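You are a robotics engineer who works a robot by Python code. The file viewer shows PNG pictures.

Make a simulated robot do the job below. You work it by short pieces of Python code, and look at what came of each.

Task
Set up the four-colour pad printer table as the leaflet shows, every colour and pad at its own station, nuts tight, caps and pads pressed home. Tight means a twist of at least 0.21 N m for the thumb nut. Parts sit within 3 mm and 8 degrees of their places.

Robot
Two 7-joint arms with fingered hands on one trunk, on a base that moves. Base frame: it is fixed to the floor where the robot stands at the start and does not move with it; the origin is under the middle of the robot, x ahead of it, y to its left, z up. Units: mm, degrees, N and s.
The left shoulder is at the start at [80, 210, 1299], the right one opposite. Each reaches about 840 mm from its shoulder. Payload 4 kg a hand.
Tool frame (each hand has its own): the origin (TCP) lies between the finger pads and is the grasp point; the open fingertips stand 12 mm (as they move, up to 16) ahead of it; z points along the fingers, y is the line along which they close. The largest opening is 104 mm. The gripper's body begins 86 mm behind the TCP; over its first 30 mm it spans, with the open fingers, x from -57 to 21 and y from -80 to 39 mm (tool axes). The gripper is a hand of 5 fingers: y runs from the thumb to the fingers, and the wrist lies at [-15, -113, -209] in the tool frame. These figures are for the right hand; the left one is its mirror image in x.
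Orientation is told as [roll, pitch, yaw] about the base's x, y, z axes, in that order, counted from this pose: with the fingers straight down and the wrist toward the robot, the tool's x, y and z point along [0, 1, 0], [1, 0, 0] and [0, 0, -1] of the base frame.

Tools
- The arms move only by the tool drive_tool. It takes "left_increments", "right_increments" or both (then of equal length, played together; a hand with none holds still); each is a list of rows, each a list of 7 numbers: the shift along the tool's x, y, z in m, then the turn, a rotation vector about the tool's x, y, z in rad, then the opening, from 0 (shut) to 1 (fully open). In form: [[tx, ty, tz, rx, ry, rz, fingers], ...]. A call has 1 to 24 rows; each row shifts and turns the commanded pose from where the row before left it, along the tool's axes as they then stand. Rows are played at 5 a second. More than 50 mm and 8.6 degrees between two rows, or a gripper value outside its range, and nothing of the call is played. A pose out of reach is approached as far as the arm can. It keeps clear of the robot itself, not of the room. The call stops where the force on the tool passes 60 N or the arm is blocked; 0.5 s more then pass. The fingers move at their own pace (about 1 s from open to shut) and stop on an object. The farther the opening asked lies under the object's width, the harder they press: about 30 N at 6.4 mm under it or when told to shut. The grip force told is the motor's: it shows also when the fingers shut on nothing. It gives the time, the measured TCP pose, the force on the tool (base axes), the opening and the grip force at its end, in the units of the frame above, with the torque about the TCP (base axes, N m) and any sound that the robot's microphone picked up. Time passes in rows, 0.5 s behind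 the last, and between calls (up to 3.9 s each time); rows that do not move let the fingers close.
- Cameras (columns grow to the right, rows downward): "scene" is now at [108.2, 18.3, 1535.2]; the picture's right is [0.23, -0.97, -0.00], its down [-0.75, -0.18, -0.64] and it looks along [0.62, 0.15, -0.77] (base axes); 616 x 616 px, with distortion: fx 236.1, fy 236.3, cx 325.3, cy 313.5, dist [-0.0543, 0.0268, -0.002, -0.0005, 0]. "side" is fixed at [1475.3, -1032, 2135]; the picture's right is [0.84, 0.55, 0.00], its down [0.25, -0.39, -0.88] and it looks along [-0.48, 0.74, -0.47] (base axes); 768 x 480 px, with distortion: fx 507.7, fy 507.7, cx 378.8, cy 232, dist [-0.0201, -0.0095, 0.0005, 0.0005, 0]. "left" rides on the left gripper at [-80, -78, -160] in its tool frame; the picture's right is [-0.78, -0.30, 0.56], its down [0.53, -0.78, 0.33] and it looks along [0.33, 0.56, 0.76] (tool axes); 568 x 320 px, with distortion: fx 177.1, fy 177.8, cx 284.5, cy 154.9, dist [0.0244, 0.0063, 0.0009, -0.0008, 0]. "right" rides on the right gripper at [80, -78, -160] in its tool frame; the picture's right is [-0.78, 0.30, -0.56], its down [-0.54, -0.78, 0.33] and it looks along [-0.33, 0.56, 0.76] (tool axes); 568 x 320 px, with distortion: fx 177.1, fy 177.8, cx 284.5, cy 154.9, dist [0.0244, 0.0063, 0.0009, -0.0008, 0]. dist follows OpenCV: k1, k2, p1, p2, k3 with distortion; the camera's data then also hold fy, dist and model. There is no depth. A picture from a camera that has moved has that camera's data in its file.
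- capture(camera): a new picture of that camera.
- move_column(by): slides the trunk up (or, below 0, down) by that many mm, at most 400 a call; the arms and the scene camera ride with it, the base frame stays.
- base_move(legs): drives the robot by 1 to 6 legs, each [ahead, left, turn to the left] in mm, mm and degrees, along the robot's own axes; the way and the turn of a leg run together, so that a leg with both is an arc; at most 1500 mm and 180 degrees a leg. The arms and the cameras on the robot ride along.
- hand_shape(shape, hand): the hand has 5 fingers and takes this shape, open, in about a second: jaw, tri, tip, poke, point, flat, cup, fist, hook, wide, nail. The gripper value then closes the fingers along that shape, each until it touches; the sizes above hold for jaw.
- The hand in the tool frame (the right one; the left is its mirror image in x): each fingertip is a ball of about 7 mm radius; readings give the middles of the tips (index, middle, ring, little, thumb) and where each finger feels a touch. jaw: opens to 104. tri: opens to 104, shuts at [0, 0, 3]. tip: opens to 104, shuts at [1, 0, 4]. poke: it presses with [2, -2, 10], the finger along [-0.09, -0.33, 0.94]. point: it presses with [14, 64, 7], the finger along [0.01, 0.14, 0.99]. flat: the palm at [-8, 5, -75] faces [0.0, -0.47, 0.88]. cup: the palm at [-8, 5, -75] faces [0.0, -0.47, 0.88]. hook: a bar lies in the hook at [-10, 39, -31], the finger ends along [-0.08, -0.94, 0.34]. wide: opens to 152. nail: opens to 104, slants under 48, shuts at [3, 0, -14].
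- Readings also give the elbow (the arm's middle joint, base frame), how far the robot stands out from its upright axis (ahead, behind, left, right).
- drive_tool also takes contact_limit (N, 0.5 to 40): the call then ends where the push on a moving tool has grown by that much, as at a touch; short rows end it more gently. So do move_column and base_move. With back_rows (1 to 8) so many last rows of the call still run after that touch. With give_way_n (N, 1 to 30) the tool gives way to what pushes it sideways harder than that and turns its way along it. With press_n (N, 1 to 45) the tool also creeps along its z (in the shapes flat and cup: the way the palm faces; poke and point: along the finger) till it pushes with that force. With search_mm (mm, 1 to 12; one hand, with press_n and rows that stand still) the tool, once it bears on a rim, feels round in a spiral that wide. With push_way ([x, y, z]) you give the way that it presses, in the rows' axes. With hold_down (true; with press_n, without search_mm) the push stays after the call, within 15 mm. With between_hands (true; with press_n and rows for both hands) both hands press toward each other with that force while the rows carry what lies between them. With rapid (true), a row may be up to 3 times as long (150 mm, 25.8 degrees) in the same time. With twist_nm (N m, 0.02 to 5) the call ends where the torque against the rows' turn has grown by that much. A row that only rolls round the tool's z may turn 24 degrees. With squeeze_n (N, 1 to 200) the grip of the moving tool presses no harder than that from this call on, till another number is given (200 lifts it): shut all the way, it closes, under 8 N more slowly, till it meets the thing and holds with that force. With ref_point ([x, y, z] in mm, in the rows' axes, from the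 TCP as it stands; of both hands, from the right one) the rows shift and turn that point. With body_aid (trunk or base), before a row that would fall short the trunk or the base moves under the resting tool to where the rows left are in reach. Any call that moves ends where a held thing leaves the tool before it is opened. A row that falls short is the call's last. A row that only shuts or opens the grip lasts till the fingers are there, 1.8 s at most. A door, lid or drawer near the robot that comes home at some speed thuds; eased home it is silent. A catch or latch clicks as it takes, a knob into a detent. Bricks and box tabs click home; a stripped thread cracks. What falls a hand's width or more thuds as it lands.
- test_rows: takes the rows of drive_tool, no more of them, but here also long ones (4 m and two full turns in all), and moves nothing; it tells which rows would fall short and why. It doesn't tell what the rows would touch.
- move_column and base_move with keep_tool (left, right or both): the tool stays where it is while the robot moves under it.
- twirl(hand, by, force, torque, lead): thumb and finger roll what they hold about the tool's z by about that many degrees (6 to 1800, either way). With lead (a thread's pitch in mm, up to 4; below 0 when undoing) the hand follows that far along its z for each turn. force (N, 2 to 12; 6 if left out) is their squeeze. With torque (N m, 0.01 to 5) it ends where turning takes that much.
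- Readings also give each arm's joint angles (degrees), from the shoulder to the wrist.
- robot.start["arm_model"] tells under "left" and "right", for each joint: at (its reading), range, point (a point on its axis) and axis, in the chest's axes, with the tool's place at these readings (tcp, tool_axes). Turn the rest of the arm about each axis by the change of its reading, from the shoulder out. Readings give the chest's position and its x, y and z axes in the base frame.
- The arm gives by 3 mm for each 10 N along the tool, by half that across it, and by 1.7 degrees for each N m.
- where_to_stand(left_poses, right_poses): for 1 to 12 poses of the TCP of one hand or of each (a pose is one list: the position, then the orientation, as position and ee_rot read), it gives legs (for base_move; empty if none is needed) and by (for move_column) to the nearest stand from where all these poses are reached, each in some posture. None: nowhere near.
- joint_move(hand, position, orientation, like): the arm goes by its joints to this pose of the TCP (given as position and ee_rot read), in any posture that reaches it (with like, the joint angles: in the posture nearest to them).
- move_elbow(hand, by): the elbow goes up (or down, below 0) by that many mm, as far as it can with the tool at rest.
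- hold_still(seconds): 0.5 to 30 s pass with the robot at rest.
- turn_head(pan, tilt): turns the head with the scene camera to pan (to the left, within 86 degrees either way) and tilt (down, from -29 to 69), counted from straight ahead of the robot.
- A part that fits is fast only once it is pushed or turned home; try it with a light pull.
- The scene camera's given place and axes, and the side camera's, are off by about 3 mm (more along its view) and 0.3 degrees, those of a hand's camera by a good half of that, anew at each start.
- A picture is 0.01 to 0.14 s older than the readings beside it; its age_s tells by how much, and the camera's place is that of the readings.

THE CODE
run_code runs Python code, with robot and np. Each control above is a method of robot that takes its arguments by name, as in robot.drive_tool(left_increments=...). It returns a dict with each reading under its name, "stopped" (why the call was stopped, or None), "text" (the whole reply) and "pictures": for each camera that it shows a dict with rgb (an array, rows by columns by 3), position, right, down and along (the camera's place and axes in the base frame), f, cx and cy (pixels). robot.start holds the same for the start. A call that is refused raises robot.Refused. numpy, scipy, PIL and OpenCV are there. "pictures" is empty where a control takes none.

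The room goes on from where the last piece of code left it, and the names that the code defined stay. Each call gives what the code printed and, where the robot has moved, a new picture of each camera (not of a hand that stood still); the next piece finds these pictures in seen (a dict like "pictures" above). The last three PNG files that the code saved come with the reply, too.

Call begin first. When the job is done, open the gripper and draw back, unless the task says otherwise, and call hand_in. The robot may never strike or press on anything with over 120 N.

Request:
begin()

```text
The code runs in /workdir/runs/start0.
time: 0.0
left_position: [424.0, 182.6, 1081.4]
left_ee_rot: [0.0, 0.2, 0.0]
left_force: [-0.8, 0.5, 0.5]
left_moment: [-0.03, 0.0, 0.0]
left_width: 103.8
left_grip_force: 0.0
left_shape: jaw
left_fingertips: [[-5.6, 58.0, 3.3], [10.6, 59.2, 4.5], [28.1, 59.5, -0.3], [42.8, 56.5, -18.9], [0.1, -58.4, 1.6]]
left_joint angles: [-2.2, 24.5, -1.0, 127.8, -1.7, -115.2, 2.0]
left_elbow: [185.4, 205.2, 1016.9]
right_position: [476.4, -129.5, 1147.3]
right_ee_rot: [-0.1, 0.0, -0.1]
right_force: [0.9, -0.3, 0.1]
right_moment: [-0.01, 0.01, 0.01]
right_width: 103.4
right_grip_force: 0.1
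right_shape: jaw
right_fingertips: [[6.3, 57.9, 3.1], [-10.5, 59.1, 3.5], [-27.8, 58.4, 0.2], [-43.0, 57.2, -18.9], [-0.5, -58.4, 2.2]]
right_joint angles: [-37.8, 49.4, 29.3, 114.0, -31.1, -115.4, -14.4]
right_elbow: [247.0, -68.8, 1088.7]
trunk travel left (down, up): [-674.0, 166.0]
robot x, y, heading: [0.2, 2.4, -0.1]
stands out: [552.0, 270.0, 278.0, 300.0]
chest position: [2.8, 0.7, 1299.7]
chest axes: [[1.0, 0.0, -0.0023], [0.0, 1.0, -0.0004], [0.0023, 0.0004, 1.0]]
head pan, tilt: [13.3, 50.3]
at 0 s; pictures: scene, right, left, side
```

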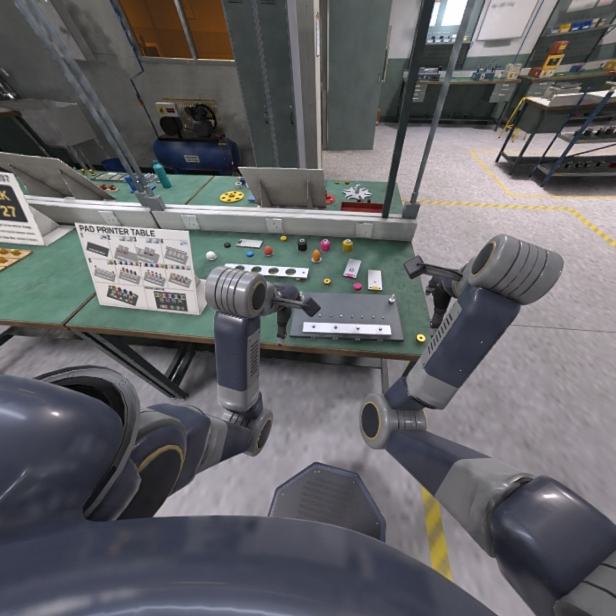

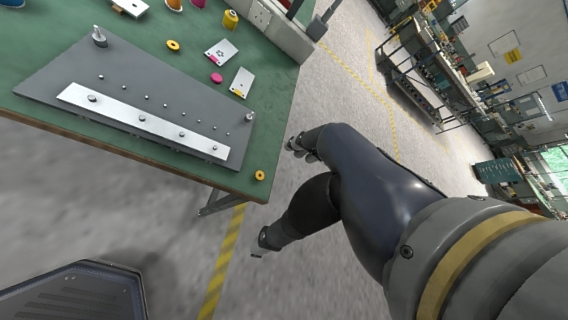

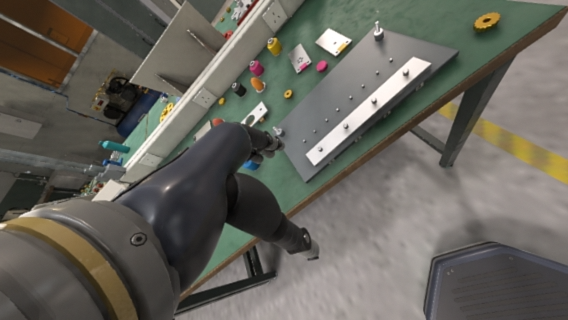

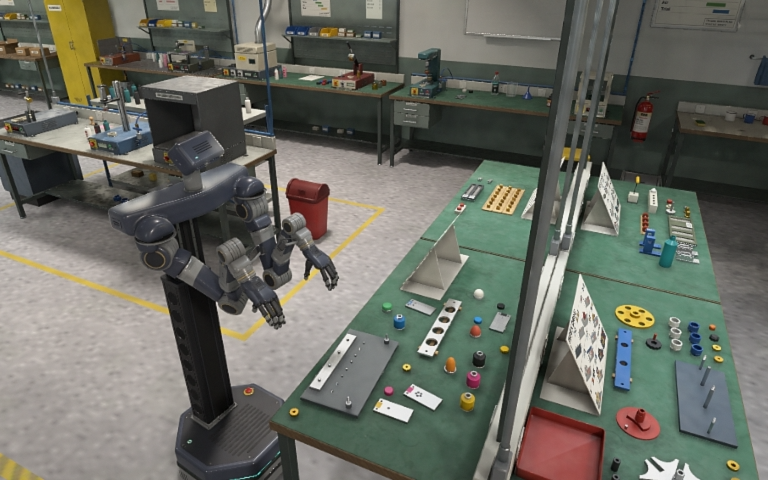

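```python
import numpy as np, cv2, json
from PIL import Image
print(robot.start.keys())
P=robot.start['pictures']
for k,v in P.items():
    print(k,{a:b for a,b in v.items() if a!='rgb'})
print(robot.start['arm_model'])
def crop(pic,box,s,name):
    im=Image.fromarray(pic['rgb'] if isinstance(pic,dict) else pic).crop(box)
    im=im.resize((int(im.width*s),int(im.height*s)),Image.LANCZOS); im.save(name); return im
crop(P['scene'],(60,210,220,325),7,'a.png')
crop(P['scene'],(190,220,440,360),5,'b.png')
crop(P['side'],(270,270,540,450),5,'c.png')
```

```text
dict_keys(['stopped', 'text', 'time', 'left_position', 'left_ee_rot', 'left_force', 'left_moment', 'left_width', 'left_grip_force', 'left_shape', 'left_fingertips', 'left_joint angles', 'left_elbow', 'right_position', 'right_ee_rot', 'right_force', 'right_moment', 'right_width', 'right_grip_force', 'right_shape', 'right_fingertips', 'right_joint angles', 'right_elbow', 'trunk travel left (down, up)', 'robot x, y, heading', 'stands out', 'chest position', 'chest axes', 'head pan, tilt', 'pictures', 'arm_model'])
scene {'position': array([ 108.2,   18.3, 1535.2]), 'right': array([ 2.306e-01, -9.730e-01, -1.000e-04]), 'down': array([-0.7497, -0.1776, -0.6375]), 'along': array([ 0.6203,  0.1471, -0.7705]), 'f': 236.1, 'cx': 325.3, 'cy': 313.5, 'fy': 236.3, 'dist': array([-0.0543,  0.0268, -0.002 , -0.0005,  0.    ]), 'model': 'radial', 'age_s': 0.04}
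right {'position': array([ 399.5,  -49.2, 1309.3]), 'right': array([ 0.2967, -0.7763,  0.5561]), 'down': array([-0.7771, -0.5348, -0.3318]), 'along': array([ 0.555 , -0.3337, -0.762 ]), 'f': 177.1, 'cx': 284.5, 'cy': 154.9, 'fy': 177.8, 'dist': array([ 0.0244,  0.0063,  0.0009, -0.0008,  0.    ]), 'model': 'radial', 'age_s': 0.043}
left {'position': array([ 345.6,  102.1, 1242.4]), 'right': array([-0.2962, -0.7761, -0.5567]), 'down': array([-0.7772,  0.5347, -0.3319]), 'along': array([ 0.5553,  0.3343, -0.7615]), 'f': 177.1, 'cx': 284.5, 'cy': 154.9, 'fy': 177.8, 'dist': array([ 0.0244,  0.0063,  0.0009, -0.0008,  0.    ]), 'model': 'radial', 'age_s': 0.024}
side {'position': array([ 1475.3, -1032. ,  2135. ]), 'right': array([0.8384, 0.5451, 0.    ]), 'down': array([ 0.2545, -0.3915, -0.8843]), 'along': array([-0.482 ,  0.7414, -0.4669]), 'f': 507.7, 'cx': 378.8, 'cy': 232.0, 'fy': 507.7, 'dist': array([-0.0201, -0.0095,  0.0005,  0.0005,  0.    ]), 'model': 'radial', 'age_s': 0.07}
{'left': {'at': [-2.25, 24.45, -1.01, 127.79, -1.74, -115.21, 2.03], 'range': [[-107.0, 107.0], [-66.0, 124.0], [-147.0, 147.0], [2.0, 147.0], [-164.0, 164.0], [-115.0, 115.0], [-172.0, 172.0]], 'point': [[76.9, 209.4, 70.4], [77.0, 209.5, 0.4], [114.4, 208.0, -81.5], [183.6, 205.8, -280.8], [210.3, 203.6, -186.4], [304.7, 196.9, -5.7], [347.0, 197.0, -61.5]], 'axis': [[-0.0023, -0.0004, 1.0], [-0.0392, -0.9992, -0.0005], [-0.4157, 0.0159, 0.9094], [-0.0551, -0.9984, -0.0078], [-0.4627, 0.0325, -0.8859], [-0.0283, -0.9994, -0.0219], [-0.6046, -0.0003, 0.7965]], 'slides': [False, False, False, False, False, False, False], 'tcp': [418.9, 182.0, -214.5], 'tool_axes': [[0.0, 1.0, 0.0004], [1.0, 0.0, 0.0035], [0.0035, 0.0004, -1.0]]}, 'right': {'at': [-37.82, 49.42, 29.33, 113.98, -31.15, -115.38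, -14.43], 'range': [[-107.0, 107.0], [-66.0, 124.0], [-147.0, 147.0], [2.0, 147.0], [-164.0, 164.0], [-115.0, 115.0], [-172.0, 172.0]], 'point': [[76.9, -210.6, 70.2], [77.0, -210.5, 0.2], [131.1, -168.6, -58.2], [242.5, -69.9, -207.8], [267.5, -99.8, -117.7], [356.8, -145.8, 59.8], [399.1, -145.7, 4.0]], 'axis': [[0.0023, 0.0004, -1.0], [0.6131, -0.79, 0.0011], [0.6015, 0.466, -0.6489], [0.2837, -0.8839, -0.3717], [0.4379, -0.2255, 0.8703], [-0.1984, -0.9684, -0.151], [0.6046, 0.0004, -0.7966]], 'slides': [False, False, False, False, False, False, False], 'tcp': [471.0, -130.7, -149.0], 'tool_axes': [[-0.0001, 1.0, 0.0004], [1.0, 0.0, 0.0034], [0.0034, 0.0004, -1.0]]}}
at 0 s; pictures: a.png, b.png, c.png
```

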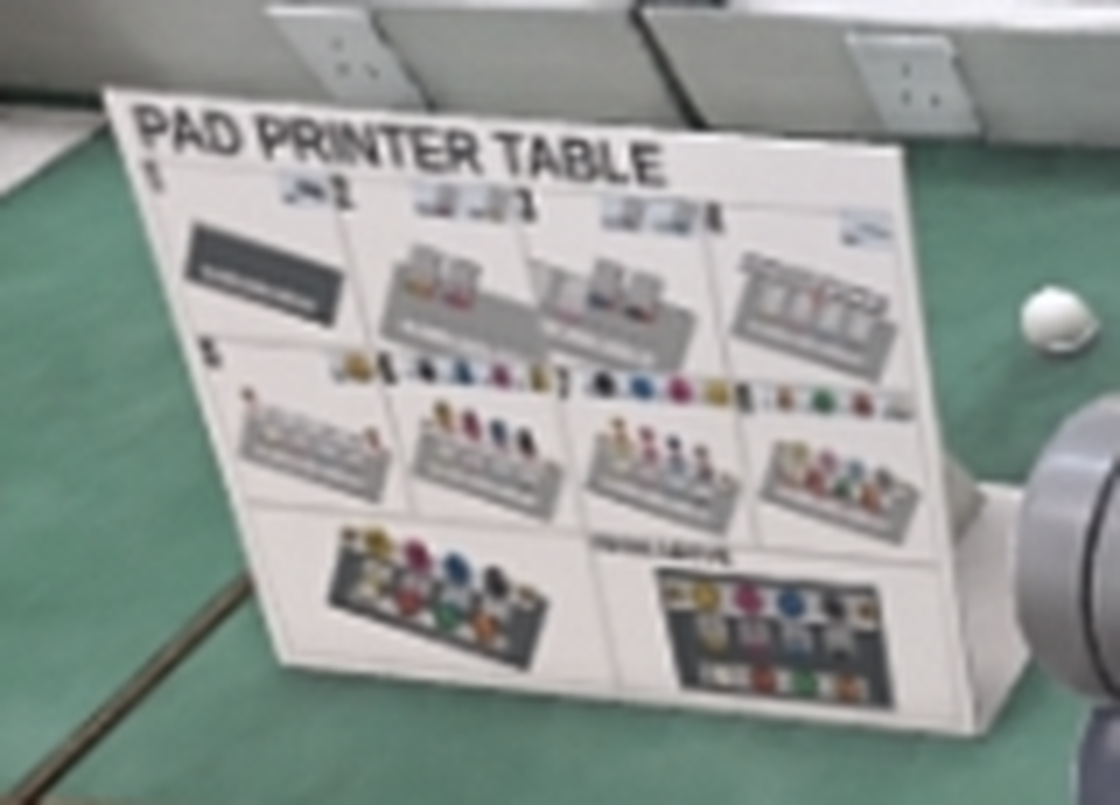

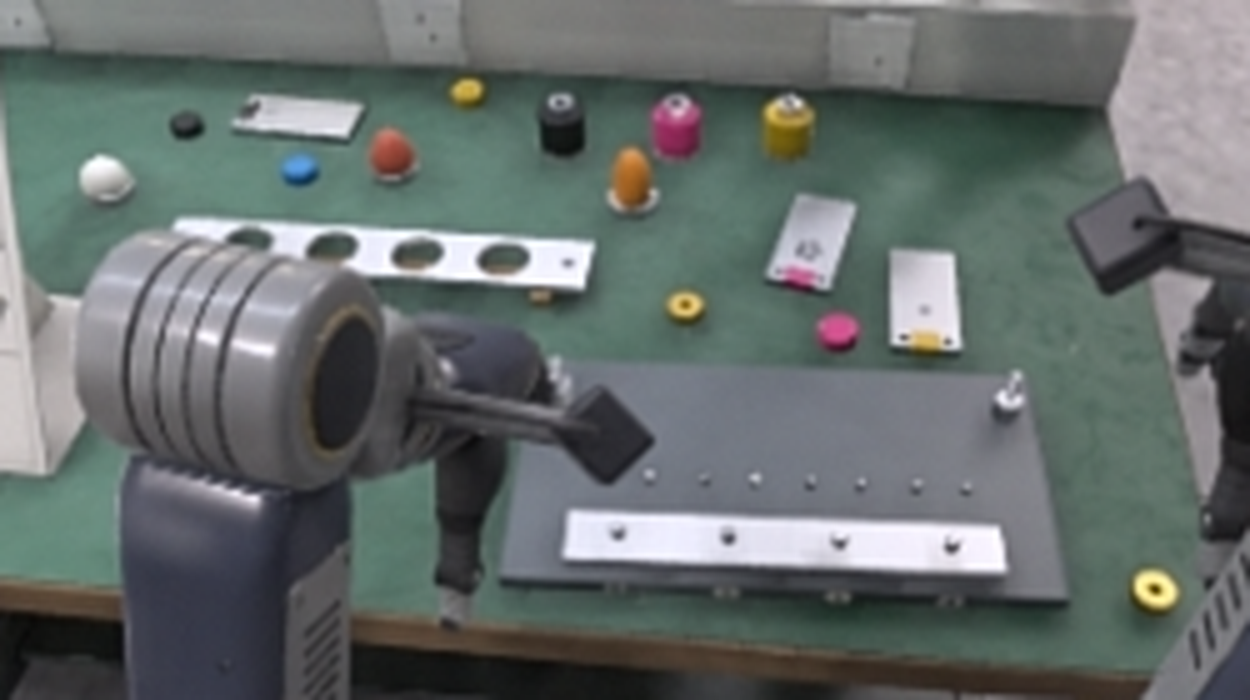

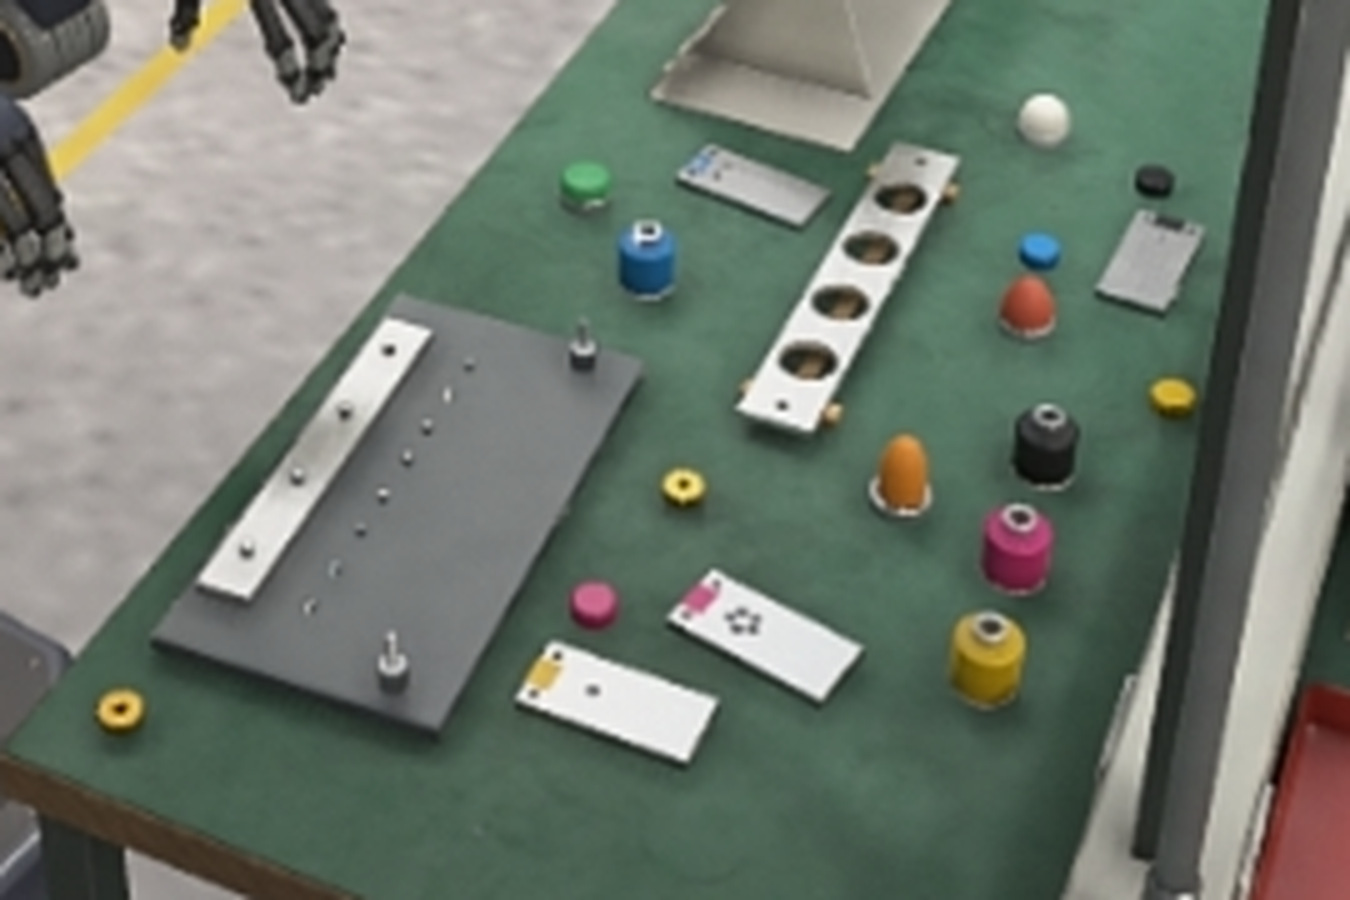

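```python
from scipy.spatial.transform import Rotation as Rot
from scipy.optimize import least_squares
np.set_printoptions(precision=2,suppress=True,linewidth=160)
def K_(p): return np.array([[p['f'],0,p['cx']],[0,p['fy'],p['cy']],[0,0,1.]])
def Rc(p):
    R=np.array([p['right'],p['down'],p['along']],float)
    u,s,vt=np.linalg.svd(R); return u@vt
def ray(p,uv):
    n=cv2.undistortPointsIter(np.array(uv,float).reshape(-1,1,2),K_(p),np.array(p['dist'],float),None,None,(3,50,1e-9)).reshape(-1,2)
    d=np.c_[n,np.ones(len(n))]@Rc(p)
    d/=np.linalg.norm(d,axis=1)[:,None]
    return d[0] if np.ndim(uv)==1 else d
def proj(p,X):
    X=np.array(X,float); one=X.ndim==1
    c=(X.reshape(-1,3)-p['position'])@Rc(p).T
    x=c[:,0]/c[:,2]; y=c[:,1]/c[:,2]
    k1,k2,p1,p2,k3=p['dist']; r2=x*x+y*y
    f=1+k1*r2+k2*r2*r2+k3*r2**3
    xd=x*f+2*p1*x*y+p2*(r2+2*x*x); yd=y*f+p1*(r2+2*y*y)+2*p2*x*y
    uv=np.c_[p['f']*xd+p['cx'],p['fy']*yd+p['cy']]
    uv[c[:,2]<=0]=-1e4
    return uv[0] if one else uv
def onz(p,uv,z):
    d=ray(p,uv); t=(z-p['position'][2])/d[...,2]
    return p['position']+d*(t[...,None] if np.ndim(t) else t)
def tri(*obs):
    A=np.zeros((3,3));b=np.zeros(3)
    for p,uv in obs:
        d=ray(p,uv);M=np.eye(3)-np.outer(d,d);A+=M;b+=M@p['position']
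    X=np.linalg.solve(A,b)
    return X,[float(np.round(np.linalg.norm(proj(p,X)-uv),2)) for p,uv in obs]
def un(box,s,uv): return np.array([box[0]+(uv[0]+.5)/s-.5,box[1]+(uv[1]+.5)/s-.5])
S=P['scene'];D=P['side']
sb=lambda u,v:(S,un((190,220),5,(u,v))); dc=lambda u,v:(D,un((270,270),5,(u,v)))
for n,a,b in [('nut1',(1155,588),(120,707)),('nut2',(685,304),(684,484)),('plateFR',(1067,598),(152,636)),('plateFL',(500,578),(400,296)),('plateBR',(1027,377),(438,729)),('studR',(1016,373),(392,633)),('ycup',(790,101),(990,624)),('mcup',(677,102),(1020,516)),('kcup',(561,102),(1049,414)),('mcap',(838,327),(594,598)),('bcap',(299,166),(1040,246)),('kcap',(187,122),(1155,177)),('ycap',(468,89),(1173,393)),('peg4',(952,543),(247,548)),('peg1',(618,531),(389,348)),('barhole',(569,262),(783,405)),('yplate c',(961,350),(516,698)),('yplate d',(955,252),(688,763))]:
    print(n,*tri(sb(*a),dc(*b)))
```

```text
nut1 [ 612.64 -198.4   870.55] [1.52, 1.59]
nut2 [811.06 176.09 872.05] [1.2, 1.4]
plateFR [ 590.11 -140.16  870.78] [1.73, 1.75]
plateFL [518.05 236.39 871.94] [1.37, 1.2]
plateBR [ 793.26 -102.45  871.64] [1.08, 1.35]
studR [748.08 -86.82 916.83] [1.33, 1.54]
ycup [1062.07  135.05  910.45] [1.02, 1.45]
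mcup [1037.74  237.23  909.53] [0.95, 1.27]
kcup [1013.29  342.46  909.95] [0.81, 1.01]
mcap [815.21  49.56 870.19] [1.24, 1.51]
bcap [912.66 568.75 872.45] [0.97, 1.05]
kcap [955.72 708.87 871.61] [0.8, 0.85]
ycap [1067.41  458.02  872.42] [1.0, 1.27]
peg4 [604.19 -57.5  889.61] [1.48, 1.48]
peg1 [561.4  164.27 890.23] [1.54, 1.41]
barhole [832.99 281.9  878.04] [1.12, 1.26]
yplate c [817.41 -49.84 865.92] [1.01, 1.28]
yplate d [937.22 -35.07 866.35] [0.95, 1.34]
at 0 s; pictures: none, as the robot has not moved
```

```python
R0=np.array([[0,1,0],[1,0,0],[0,0,-1.]]).T
def Rof(rpy): return Rot.from_euler('xyz',rpy,degrees=True).as_matrix()@R0
def rpyof(R): return Rot.from_matrix(R@R0.T).as_euler('xyz',degrees=True)
ST=dict(robot.start); LOG=[]
def upd(r):
    global ST
    ST.update({k:v for k,v in r.items() if k!='pictures'}); LOG.append({k:v for k,v in r.items() if k!='pictures'}); return r
def pose(h): return np.array(ST[h+'_position'],float),Rof(ST[h+'_ee_rot'])
def show(h,r=None):
    r=r or ST
    print(h,'p',r[h+'_position'],'rot',r[h+'_ee_rot'],'F',r[h+'_force'],'M',r[h+'_moment'],'w',r[h+'_width'],'g',r[h+'_grip_force'],'stop:',r.get('stopped'))
for n,uv in [('BL',(282,662)),('BR',(975,735))]:
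    print(n,onz(S,un((60,210),7,uv),860))
crop(D,(390,210,490,310),8,'a.png')
print('TR',tri((S,un((60,210),7,(903,148))),(D,(456,227))))
print('TL',tri((S,un((60,210),7,(105,90))),(D,(453,224))))
for n,uv in [('tabFR',(419,360)),('tabF',(70,326)),('tabBR',(412,241)),('tabB',(195,231))]:
    print(n,onz(S,uv,860))
```

```text
BL [ 491.45 1021.3   860.  ]
BR [536.93 606.55 860.  ]
TR (array([ 722.87,  679.65, 1133.9 ]), [16.29, 11.51])
TL (array([ 608.84,  946.65, 1104.83]), [21.23, 10.13])
tabFR [ 531.98 -191.49  860.  ]
tabF [ 377.76 1036.19  860.  ]
tabBR [1213.14 -169.13  860.  ]
tabB [1046.01  955.48  860.  ]
at 0 s; pictures: a.png
```

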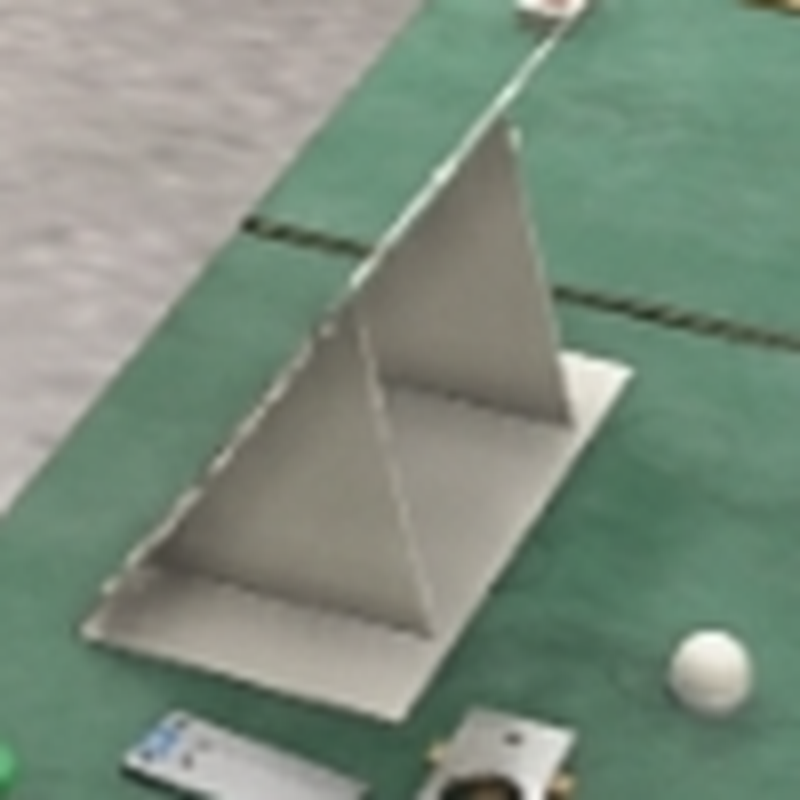

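```python
from scipy.spatial.transform import Slerp
def mkrows(p0,Ra,way,w0,step=40,ang=7.5):
    # way: list of (p,R,w[,step])
    rows=[];p=np.array(p0,float);R=Ra;w=w0
    for wp in way:
        p1=np.array(wp[0],float);R1=wp[1];w1=wp[2] if wp[2] is not None else w
        st=wp[3] if len(wp)>3 else step
        rv=Rot.from_matrix(R.T@R1).as_rotvec()
        n=int(max(1,np.ceil(np.linalg.norm(p1-p)/st-1e-6),np.ceil(np.degrees(np.linalg.norm(rv))/ang-1e-6)))
        dp=(p1-p)/n;dR=Rot.from_rotvec(rv/n).as_matrix()
        for i in range(n):
            rows.append([*(R.T@dp/1000),*(rv/n),float(w1)]);R=R@dR
        p=p1;R=R1;w=w1
    return [[float(x) for x in r] for r in rows]
W={'left':1.0,'right':1.0}
def drive(h,rows,**k):
    r=upd(robot.drive_tool(**{h+'_increments':rows},**k)); W[h]=rows[-1][6]; return r
def path(h,way,step=40,ang=7.5,v=True,**k):
    p,R=pose(h);rows=mkrows(p,R,way,W[h],step,ang)
    for i in range(0,len(rows),24):
        r=drive(h,rows[i:i+24],**k)
        if r['stopped']: break
    if v: show(h,r)
    return r
def goto(h,p=None,R=None,w=None,step=40,ang=7.5,v=True,**k):
    p0,Ra=pose(h)
    return path(h,[(p0 if p is None else p,Ra if R is None else R,w)],step,ang,v,**k)
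def test(h,way):
    p,R=pose(h);rows=mkrows(p,R,way,W[h],400,60)
    r=robot.test_rows(**{h+'_increments':rows});print(r['text']);return r
def cap(c):
    r=robot.capture(camera=c);return r['pictures'][c]
r=upd(robot.base_move(legs=[[0,0,7.2],[0,480,0]]));print(r['text'])
r=upd(robot.hand_shape(shape='fist',hand='left'))
way=[([400,860,1081],Rof([0,-20,15]),None),([480,908,1000],Rof([0,-35,15]),None)]
test('left',way)
```

```text
time: 4.0
left_position: [337.1, 710.8, 1081.1]
left_ee_rot: [-0.2, 0.2, 7.5]
left_force: [0.4, 0.8, 0.1]
left_moment: [-0.05, 0.0, 0.02]
left_width: 103.8
left_grip_force: 0.1
left_shape: jaw
left_fingertips: [[-5.6, 58.0, 3.3], [10.6, 59.2, 4.5], [28.1, 59.5, -0.3], [42.8, 56.5, -18.9], [0.1, -58.4, 1.6]]
left_joint angles: [-2.2, 24.5, -1.0, 127.8, -1.7, -115.3, 2.0]
left_elbow: [97.7, 703.3, 1017.0]
right_position: [428.6, 408.3, 1147.7]
right_ee_rot: [0.0, 0.0, 7.3]
right_force: [0.2, 0.2, -0.5]
right_moment: [-0.03, 0.04, 0.03]
right_width: 103.4
right_grip_force: 0.1
right_shape: jaw
right_fingertips: [[6.3, 57.9, 3.1], [-10.5, 59.1, 3.5], [-27.8, 58.4, 0.2], [-43.0, 57.2, -18.9], [-0.5, -58.4, 2.2]]
right_joint angles: [-37.8, 49.4, 29.3, 114.0, -31.2, -115.4, -14.4]
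right_elbow: [190.9, 435.4, 1091.0]
trunk travel left (down, up): [-674.0, 166.0]
robot x, y, heading: [-59.1, 471.4, 7.4]
stands out: [552.0, 270.0, 279.0, 299.0]
chest position: [-57.3, 475.4, 1298.7]
chest axes: [[0.9918, 0.1281, -0.0023], [-0.1281, 0.9918, -0.0012], [0.0021, 0.0014, 1.0]]
head pan, tilt: [13.3, 50.3]
every row is in reach
left fingertips at the last pose, as now bent (base frame): [[447.0, 893.0, 1043.0], [442.0, 909.0, 1040.0], [433.0, 922.0, 1044.0], [427.0, 933.0, 1046.0], [491.0, 890.0, 1032.0]]
at 6 s; pictures: scene, right, left, side
```

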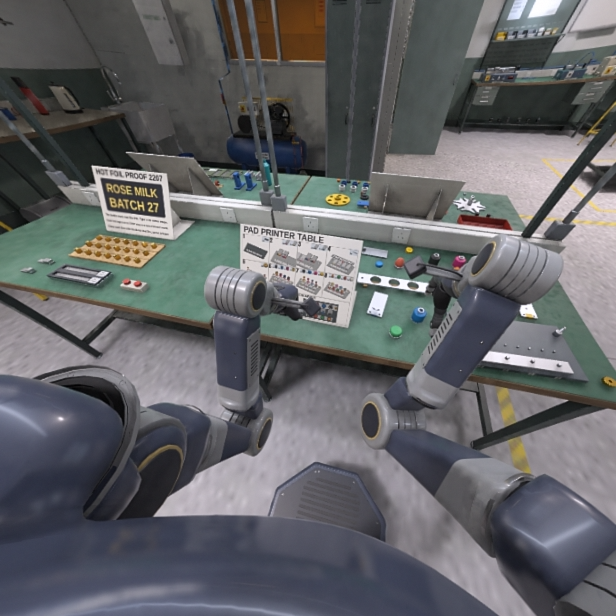

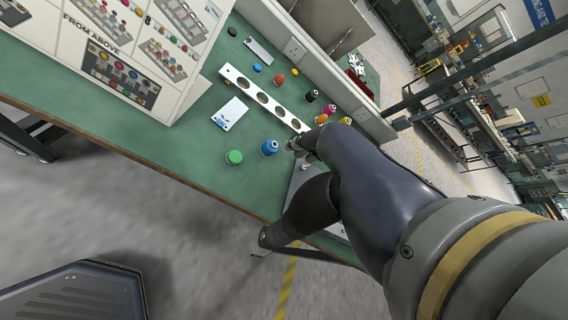

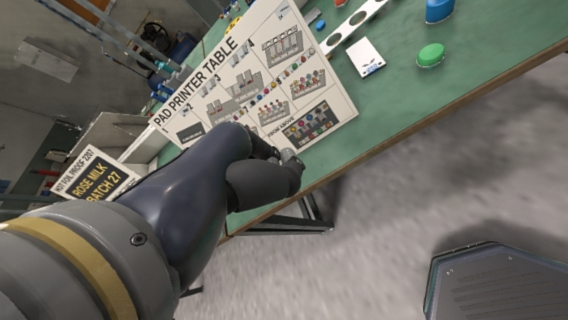

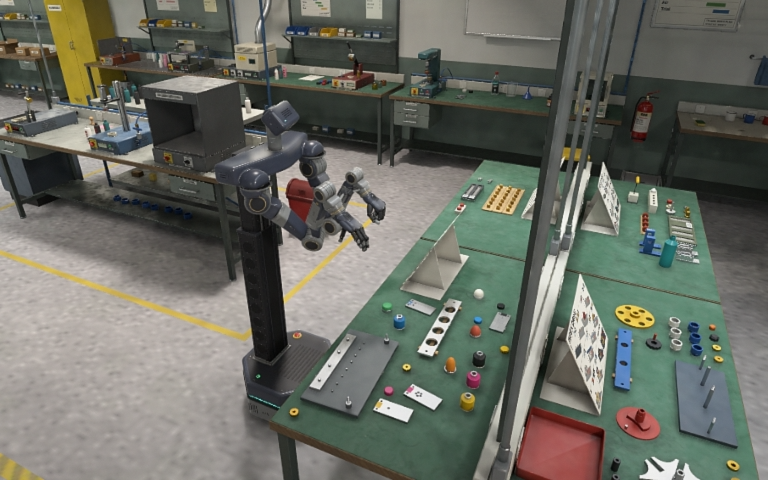

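```python
S1=seen['scene']
LC=[]
for n,a,b in [('TL',(105,90),(239.3,224)),('TR',(903,148),(364,239.5)),('BR',(975,735),(349.3,327.5))]:
    X,e=tri((S,un((60,210),7,a)),(S1,b));print(n,X,e);LC.append(X)
r=path('left',[([390,860,1081],Rof([0,-20,15]),None),([450,908,1030],Rof([0,-35,15]),None)])
def rect(p,O,U,V,ur,vr,s,interp=cv2.INTER_CUBIC):
    us=np.arange(ur[0],ur[1],1/s);vs=np.arange(vr[0],vr[1],1/s)
    g=np.array(O)+us[None,:,None]*np.array(U)+vs[:,None,None]*np.array(V)
    uv=proj(p,g.reshape(-1,3)).reshape(len(vs),len(us),2).astype(np.float32)
    return cv2.remap(p['rgb'],uv[...,0],uv[...,1],interp)
LU=LC[1]-LC[0];LV=LC[2]-LC[1];print(np.linalg.norm(LU),np.linalg.norm(LV));LU/=np.linalg.norm(LU);LV/=np.linalg.norm(LV)
L=cap('left')
Image.fromarray(rect(L,LC[0],LU,LV,(-10,430),(-10,320),3.4)).save('a.png')
```

```text
TL [ 645.66 1051.06 1111.  ] [0.58, 0.55]
TR [ 685.51  619.99 1119.12] [0.47, 0.5]
BR [532.26 600.3  867.07] [0.04, 0.05]
left p [449.7, 909.5, 1030.7] rot [-0.3, -35.1, 14.8] F [-0.7, 0.1, 0.6] M [-0.01, 0.01, -0.02] w 96.0 g 0.1 stop: None
432.9777485076935 295.6434718392035
at 8 s; pictures: scene, left, side, a.png
```

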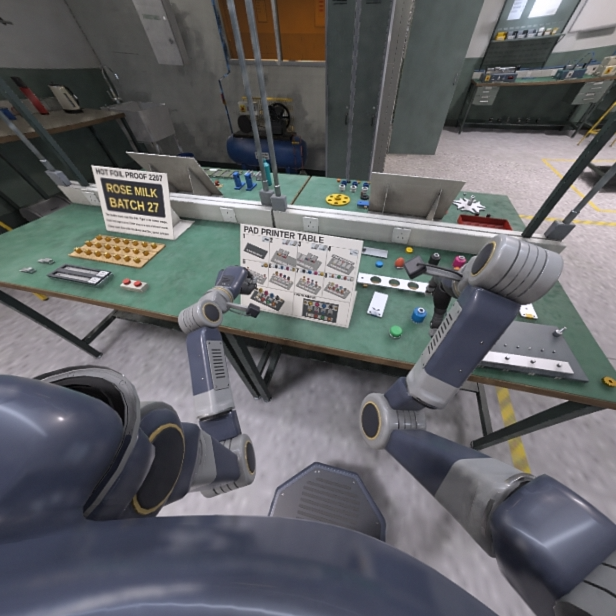

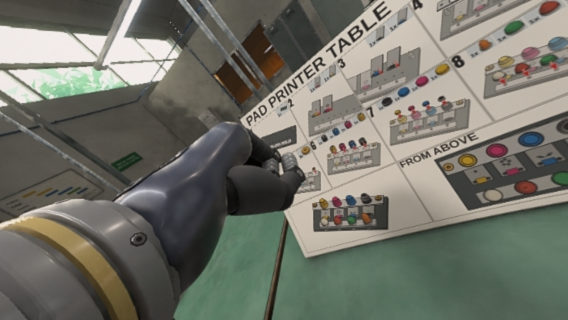

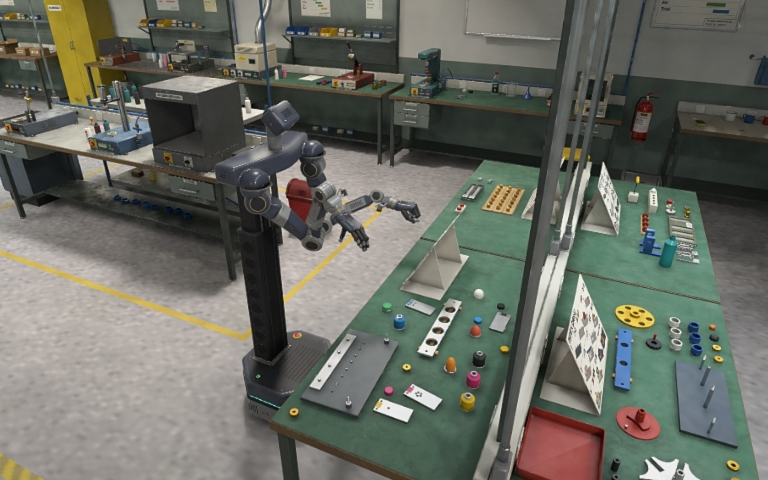

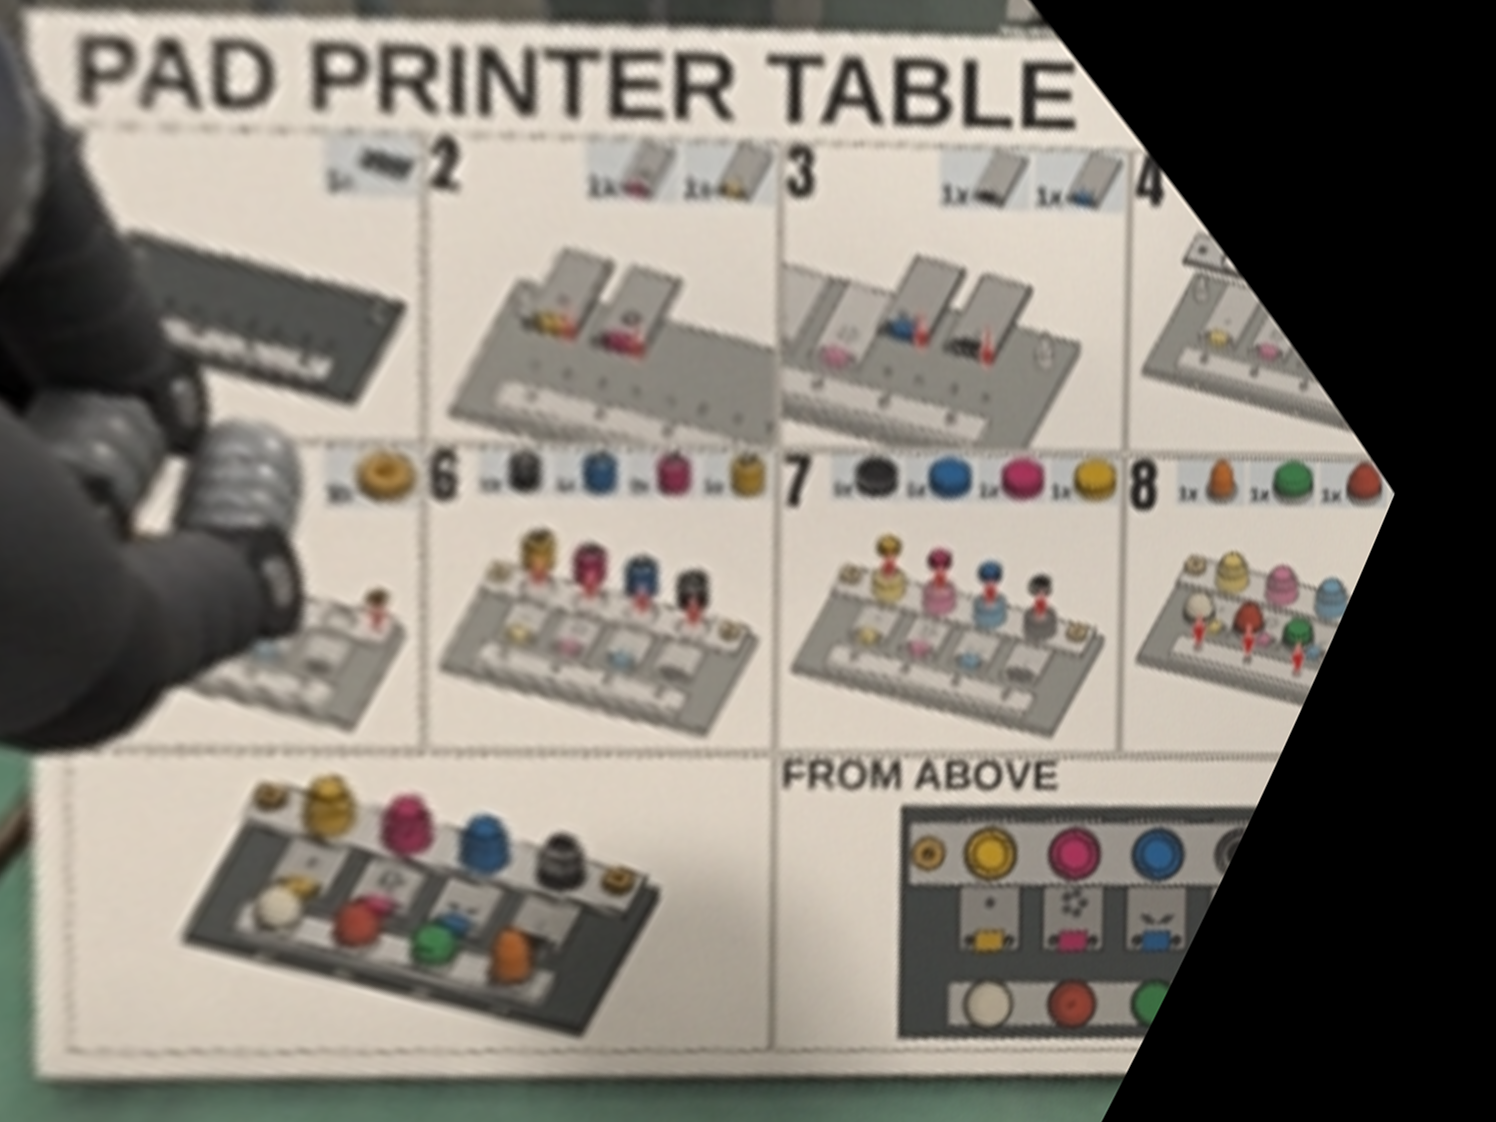

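```python
r=path('left',[([480,810,1070],Rof([0,-35,12]),None)])
L2=cap('left')
Image.fromarray(rect(L2,LC[0],LU,LV,(200,440),(20,320),4.5)).save('a.png')
r=path('left',[([450,1030,1070],Rof([0,-35,25]),None),([490,1080,1060],Rof([0,-35,28]),None)])
L3=cap('left')
Image.fromarray(rect(L3,LC[0],LU,LV,(-10,240),(20,320),4.5)).save('b.png')
```

```text
left p [480.5, 808.7, 1069.9] rot [0.3, -34.9, 12.3] F [0.1, -0.2, 0.5] M [0.01, -0.02, 0.02] w 96.0 g 0.1 stop: None
left p [491.9, 1080.4, 1060.3] rot [0.1, -35.3, 27.4] F [0.2, 0.5, 0.0] M [0.03, 0.02, -0.02] w 96.0 g 0.0 stop: None
at 12 s; pictures: scene, left, side, a.png, b.png
```

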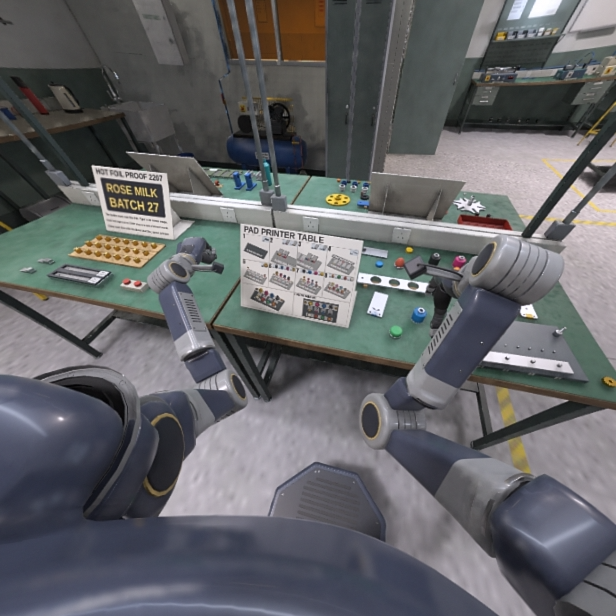

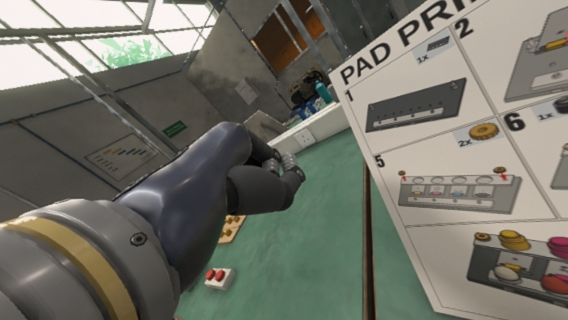

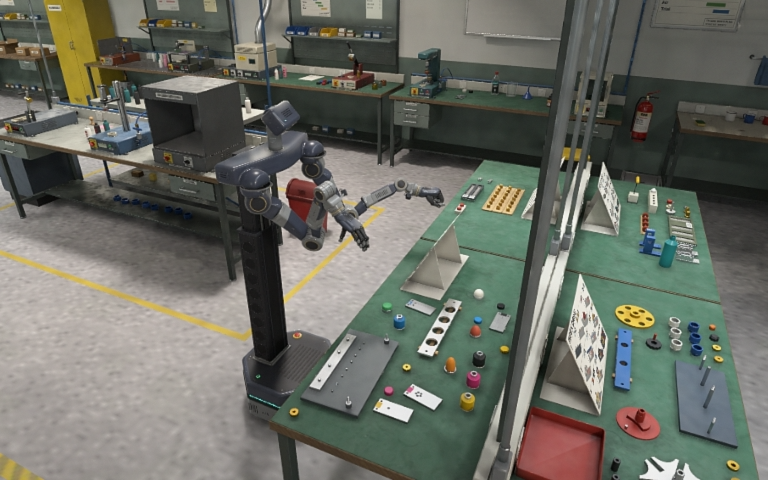

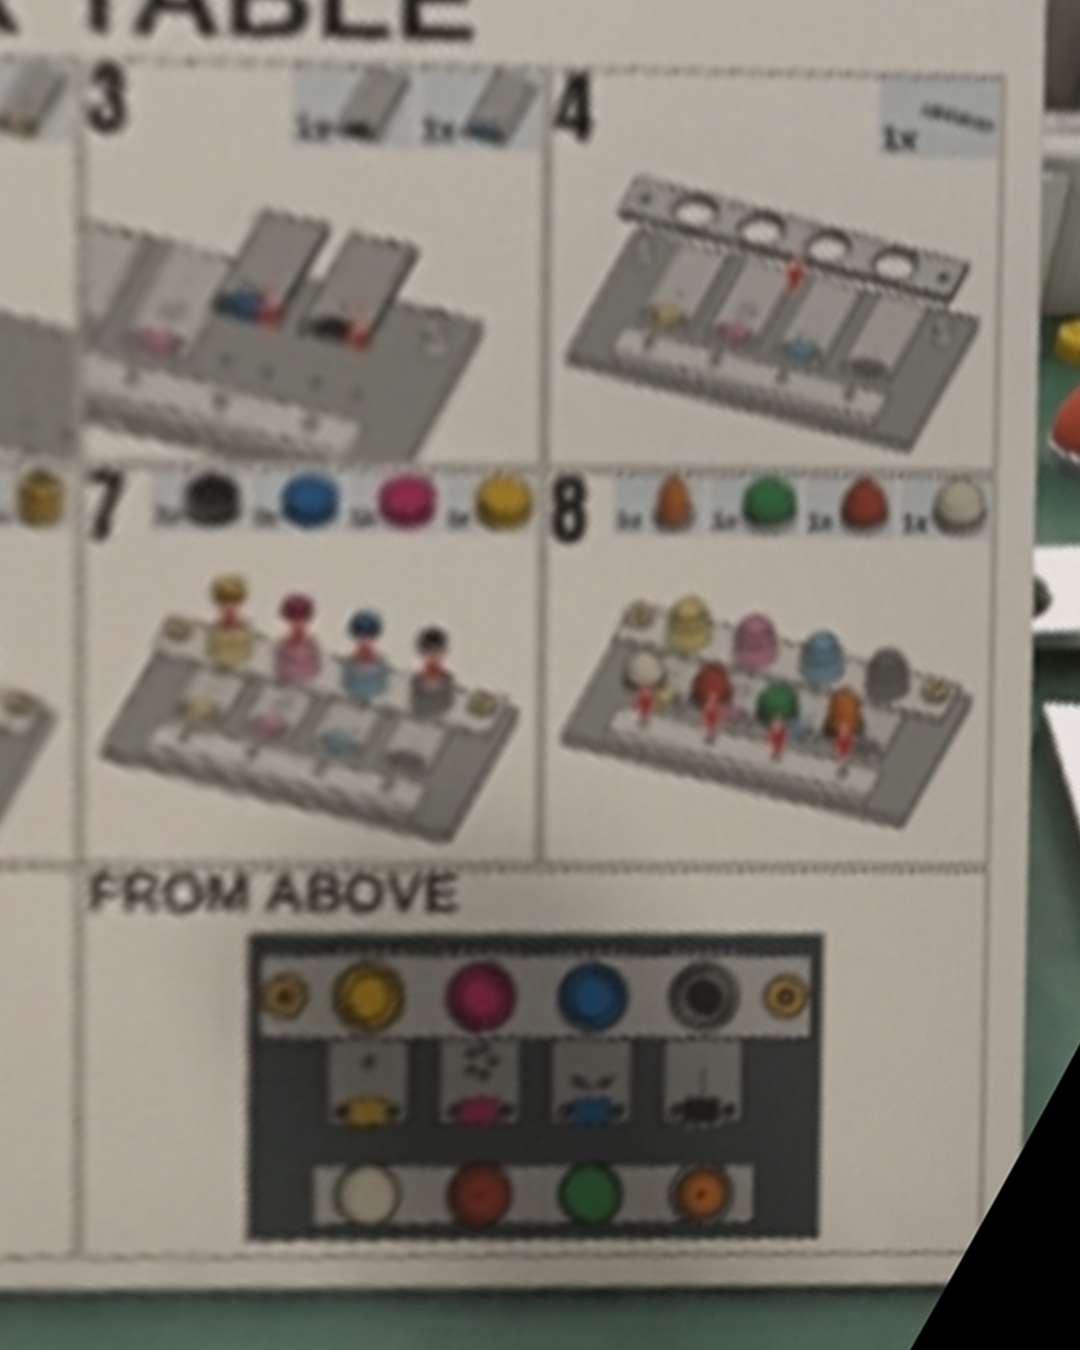

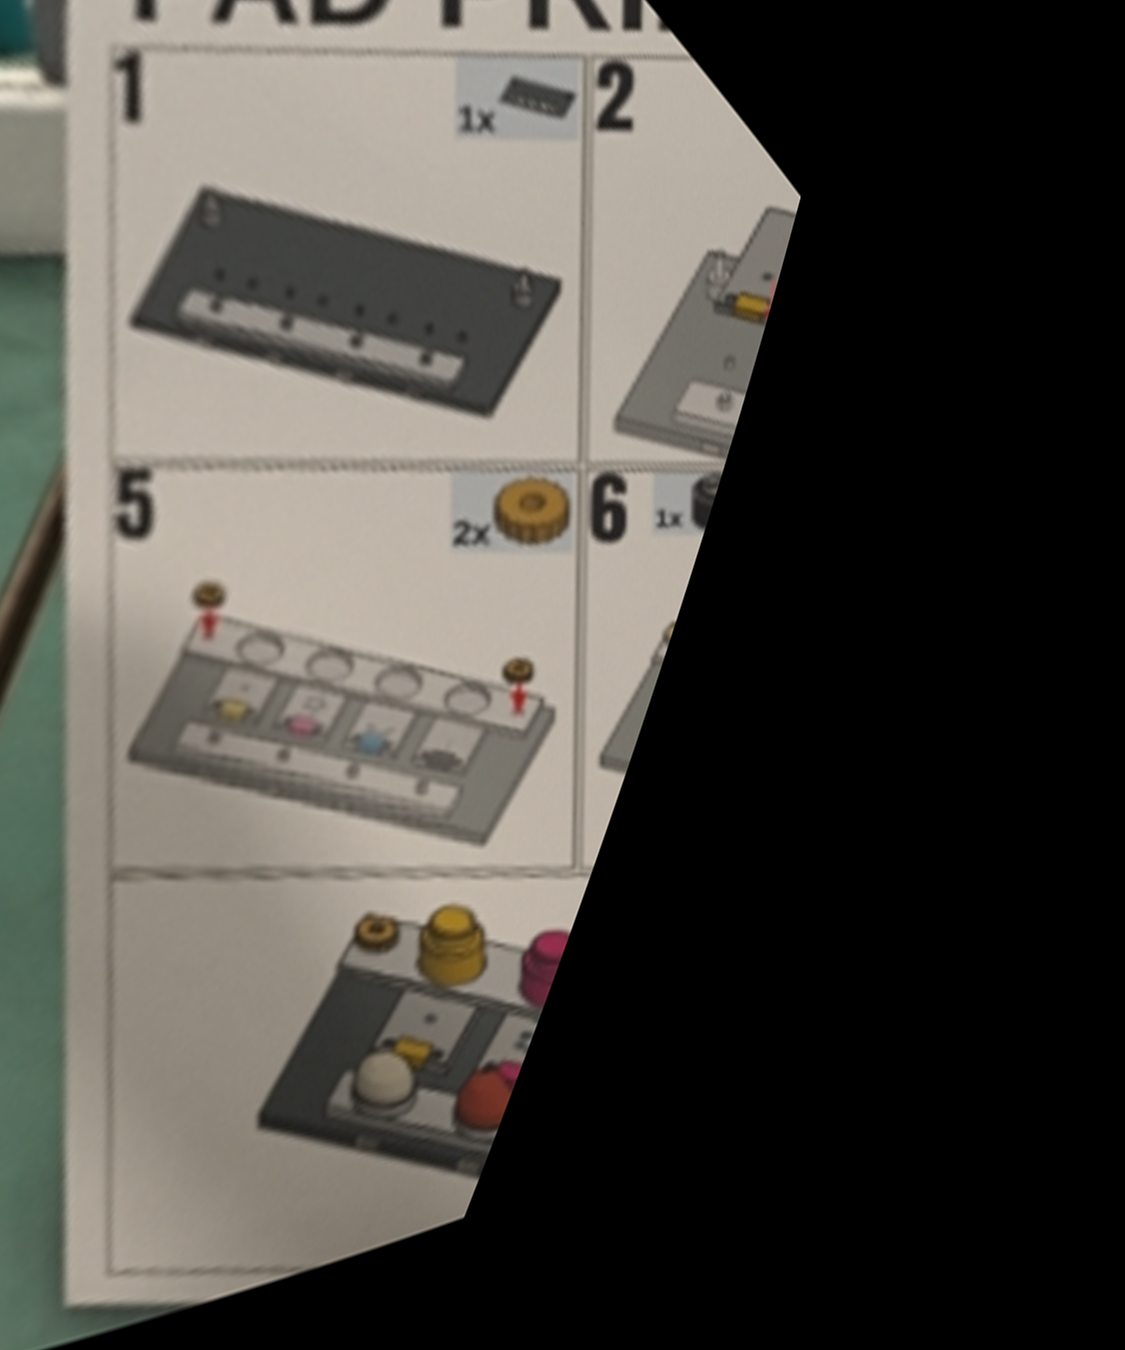

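```python
r=path('left',[([400,950,1120],Rof([0,-20,15]),None),([340,740,1147],Rof([0,0,7.2]),None)])
r=upd(robot.hand_shape(shape='jaw',hand='left'))
AM=robot.start['arm_model']
def chest():
    A=np.array(ST['chest axes'],float).T;u,s,vt=np.linalg.svd(A)
    return np.array(ST['chest position'],float),u@vt
def fk(h,q):
    m=AM[h];R=np.eye(3);t=np.zeros(3);pts=[];axs=[]
    for i in range(7):
        a=np.array(m['axis'][i]);a=a/np.linalg.norm(a);p=np.array(m['point'][i])
        pts.append(R@p+t);axs.append(R@a)
        Ri=Rot.from_rotvec(a*np.radians(q[i]-m['at'][i])).as_matrix()
        t=R@(p-Ri@p)+t;R=R@Ri
    return R@np.array(m['tcp'])+t,R@np.array(m['tool_axes']).T,np.array(pts),np.array(axs)
for h in ['left','right']:
    c,A=chest();p,R,pts,axs=fk(h,ST[h+'_joint angles']);print(c+A@p,ST[h+'_position'],rpyof(A@R),ST[h+'_ee_rot'],c+A@pts[3],ST[h+'_elbow'])
    print(np.linalg.norm(pts[3]-pts[1]),np.linalg.norm(pts[5]-pts[3]))
    print(fk(h,[0,0,0,0,0,0,0]))
crop(S1,(200,300,616,540),3.2,'a.png')
crop(S,(60,300,476,540),3.2,'b.png')
crop(seen['side'],(100,100,440,480),3,'c.png')
```

```text
left p [342.4, 741.1, 1149.7] rot [0.2, 0.2, 7.5] F [-0.4, 0.2, 0.9] M [0.01, -0.02, 0.04] w 96.0 g 0.0 stop: None
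[ 338.8   739.72 1151.08] [342.2, 740.9, 1149.9] [-0.14  0.12  7.32] [0.0, 0.3, 7.3] [ 125.92  898.58 1124.33] [127.6, 898.9, 1124.8]
300.7462429958401 300.71029309489836
(array([  43.72,  194.76, -835.17]), array([[-0. ,  0.8, -0.6],
       [ 1. ,  0. ,  0. ],
       [ 0. , -0.6, -0.8]]), array([[  76.9 ,  209.4 ,   70.4 ],
       [  77.  ,  209.5 ,    0.4 ],
       [  77.17,  209.46,  -89.65],
       [  57.71,  209.61, -299.73],
       [  77.99,  209.66, -395.74],
       [  78.44,  209.67, -599.72],
       [  78.56,  209.77, -669.74]]), array([[-0., -0.,  1.],
       [ 0., -1., -0.],
       [-0., -0.,  1.],
       [ 0., -1., -0.],
       [-0., -0.,  1.],
       [ 0., -1., -0.],
       [-0., -0.,  1.]]))
[ 425.83  405.87 1148.53] [429.3, 406.5, 1147.6] [-0.09  0.06  7.37] [0.0, 0.0, 7.3] [ 191.78  437.03 1090.4 ] [195.7, 434.3, 1088.9]
300.70352596141737 300.7242260935029
(array([  43.74, -195.15, -835.33]), array([[ 0. ,  0.8, -0.6],
       [ 1. ,  0. ,  0. ],
       [ 0. , -0.6, -0.8]]), array([[  76.9 , -210.6 ,   70.2 ],
       [  77.06, -210.48,    0.2 ],
       [  77.24, -210.45,  -89.76],
       [  57.71, -210.33, -299.88],
       [  77.97, -210.32, -395.94],
       [  78.46, -210.26, -599.89],
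       [  78.57, -210.17, -669.91]]), array([[ 0.,  0., -1.],
       [-0., -1., -0.],
       [ 0.,  0., -1.],
       [-0., -1., -0.],
       [ 0.,  0., -1.],
       [-0., -1., -0.],
       [ 0.,  0., -1.]]))
at 16 s; pictures: scene, left, side, a.png, b.png, c.png
```

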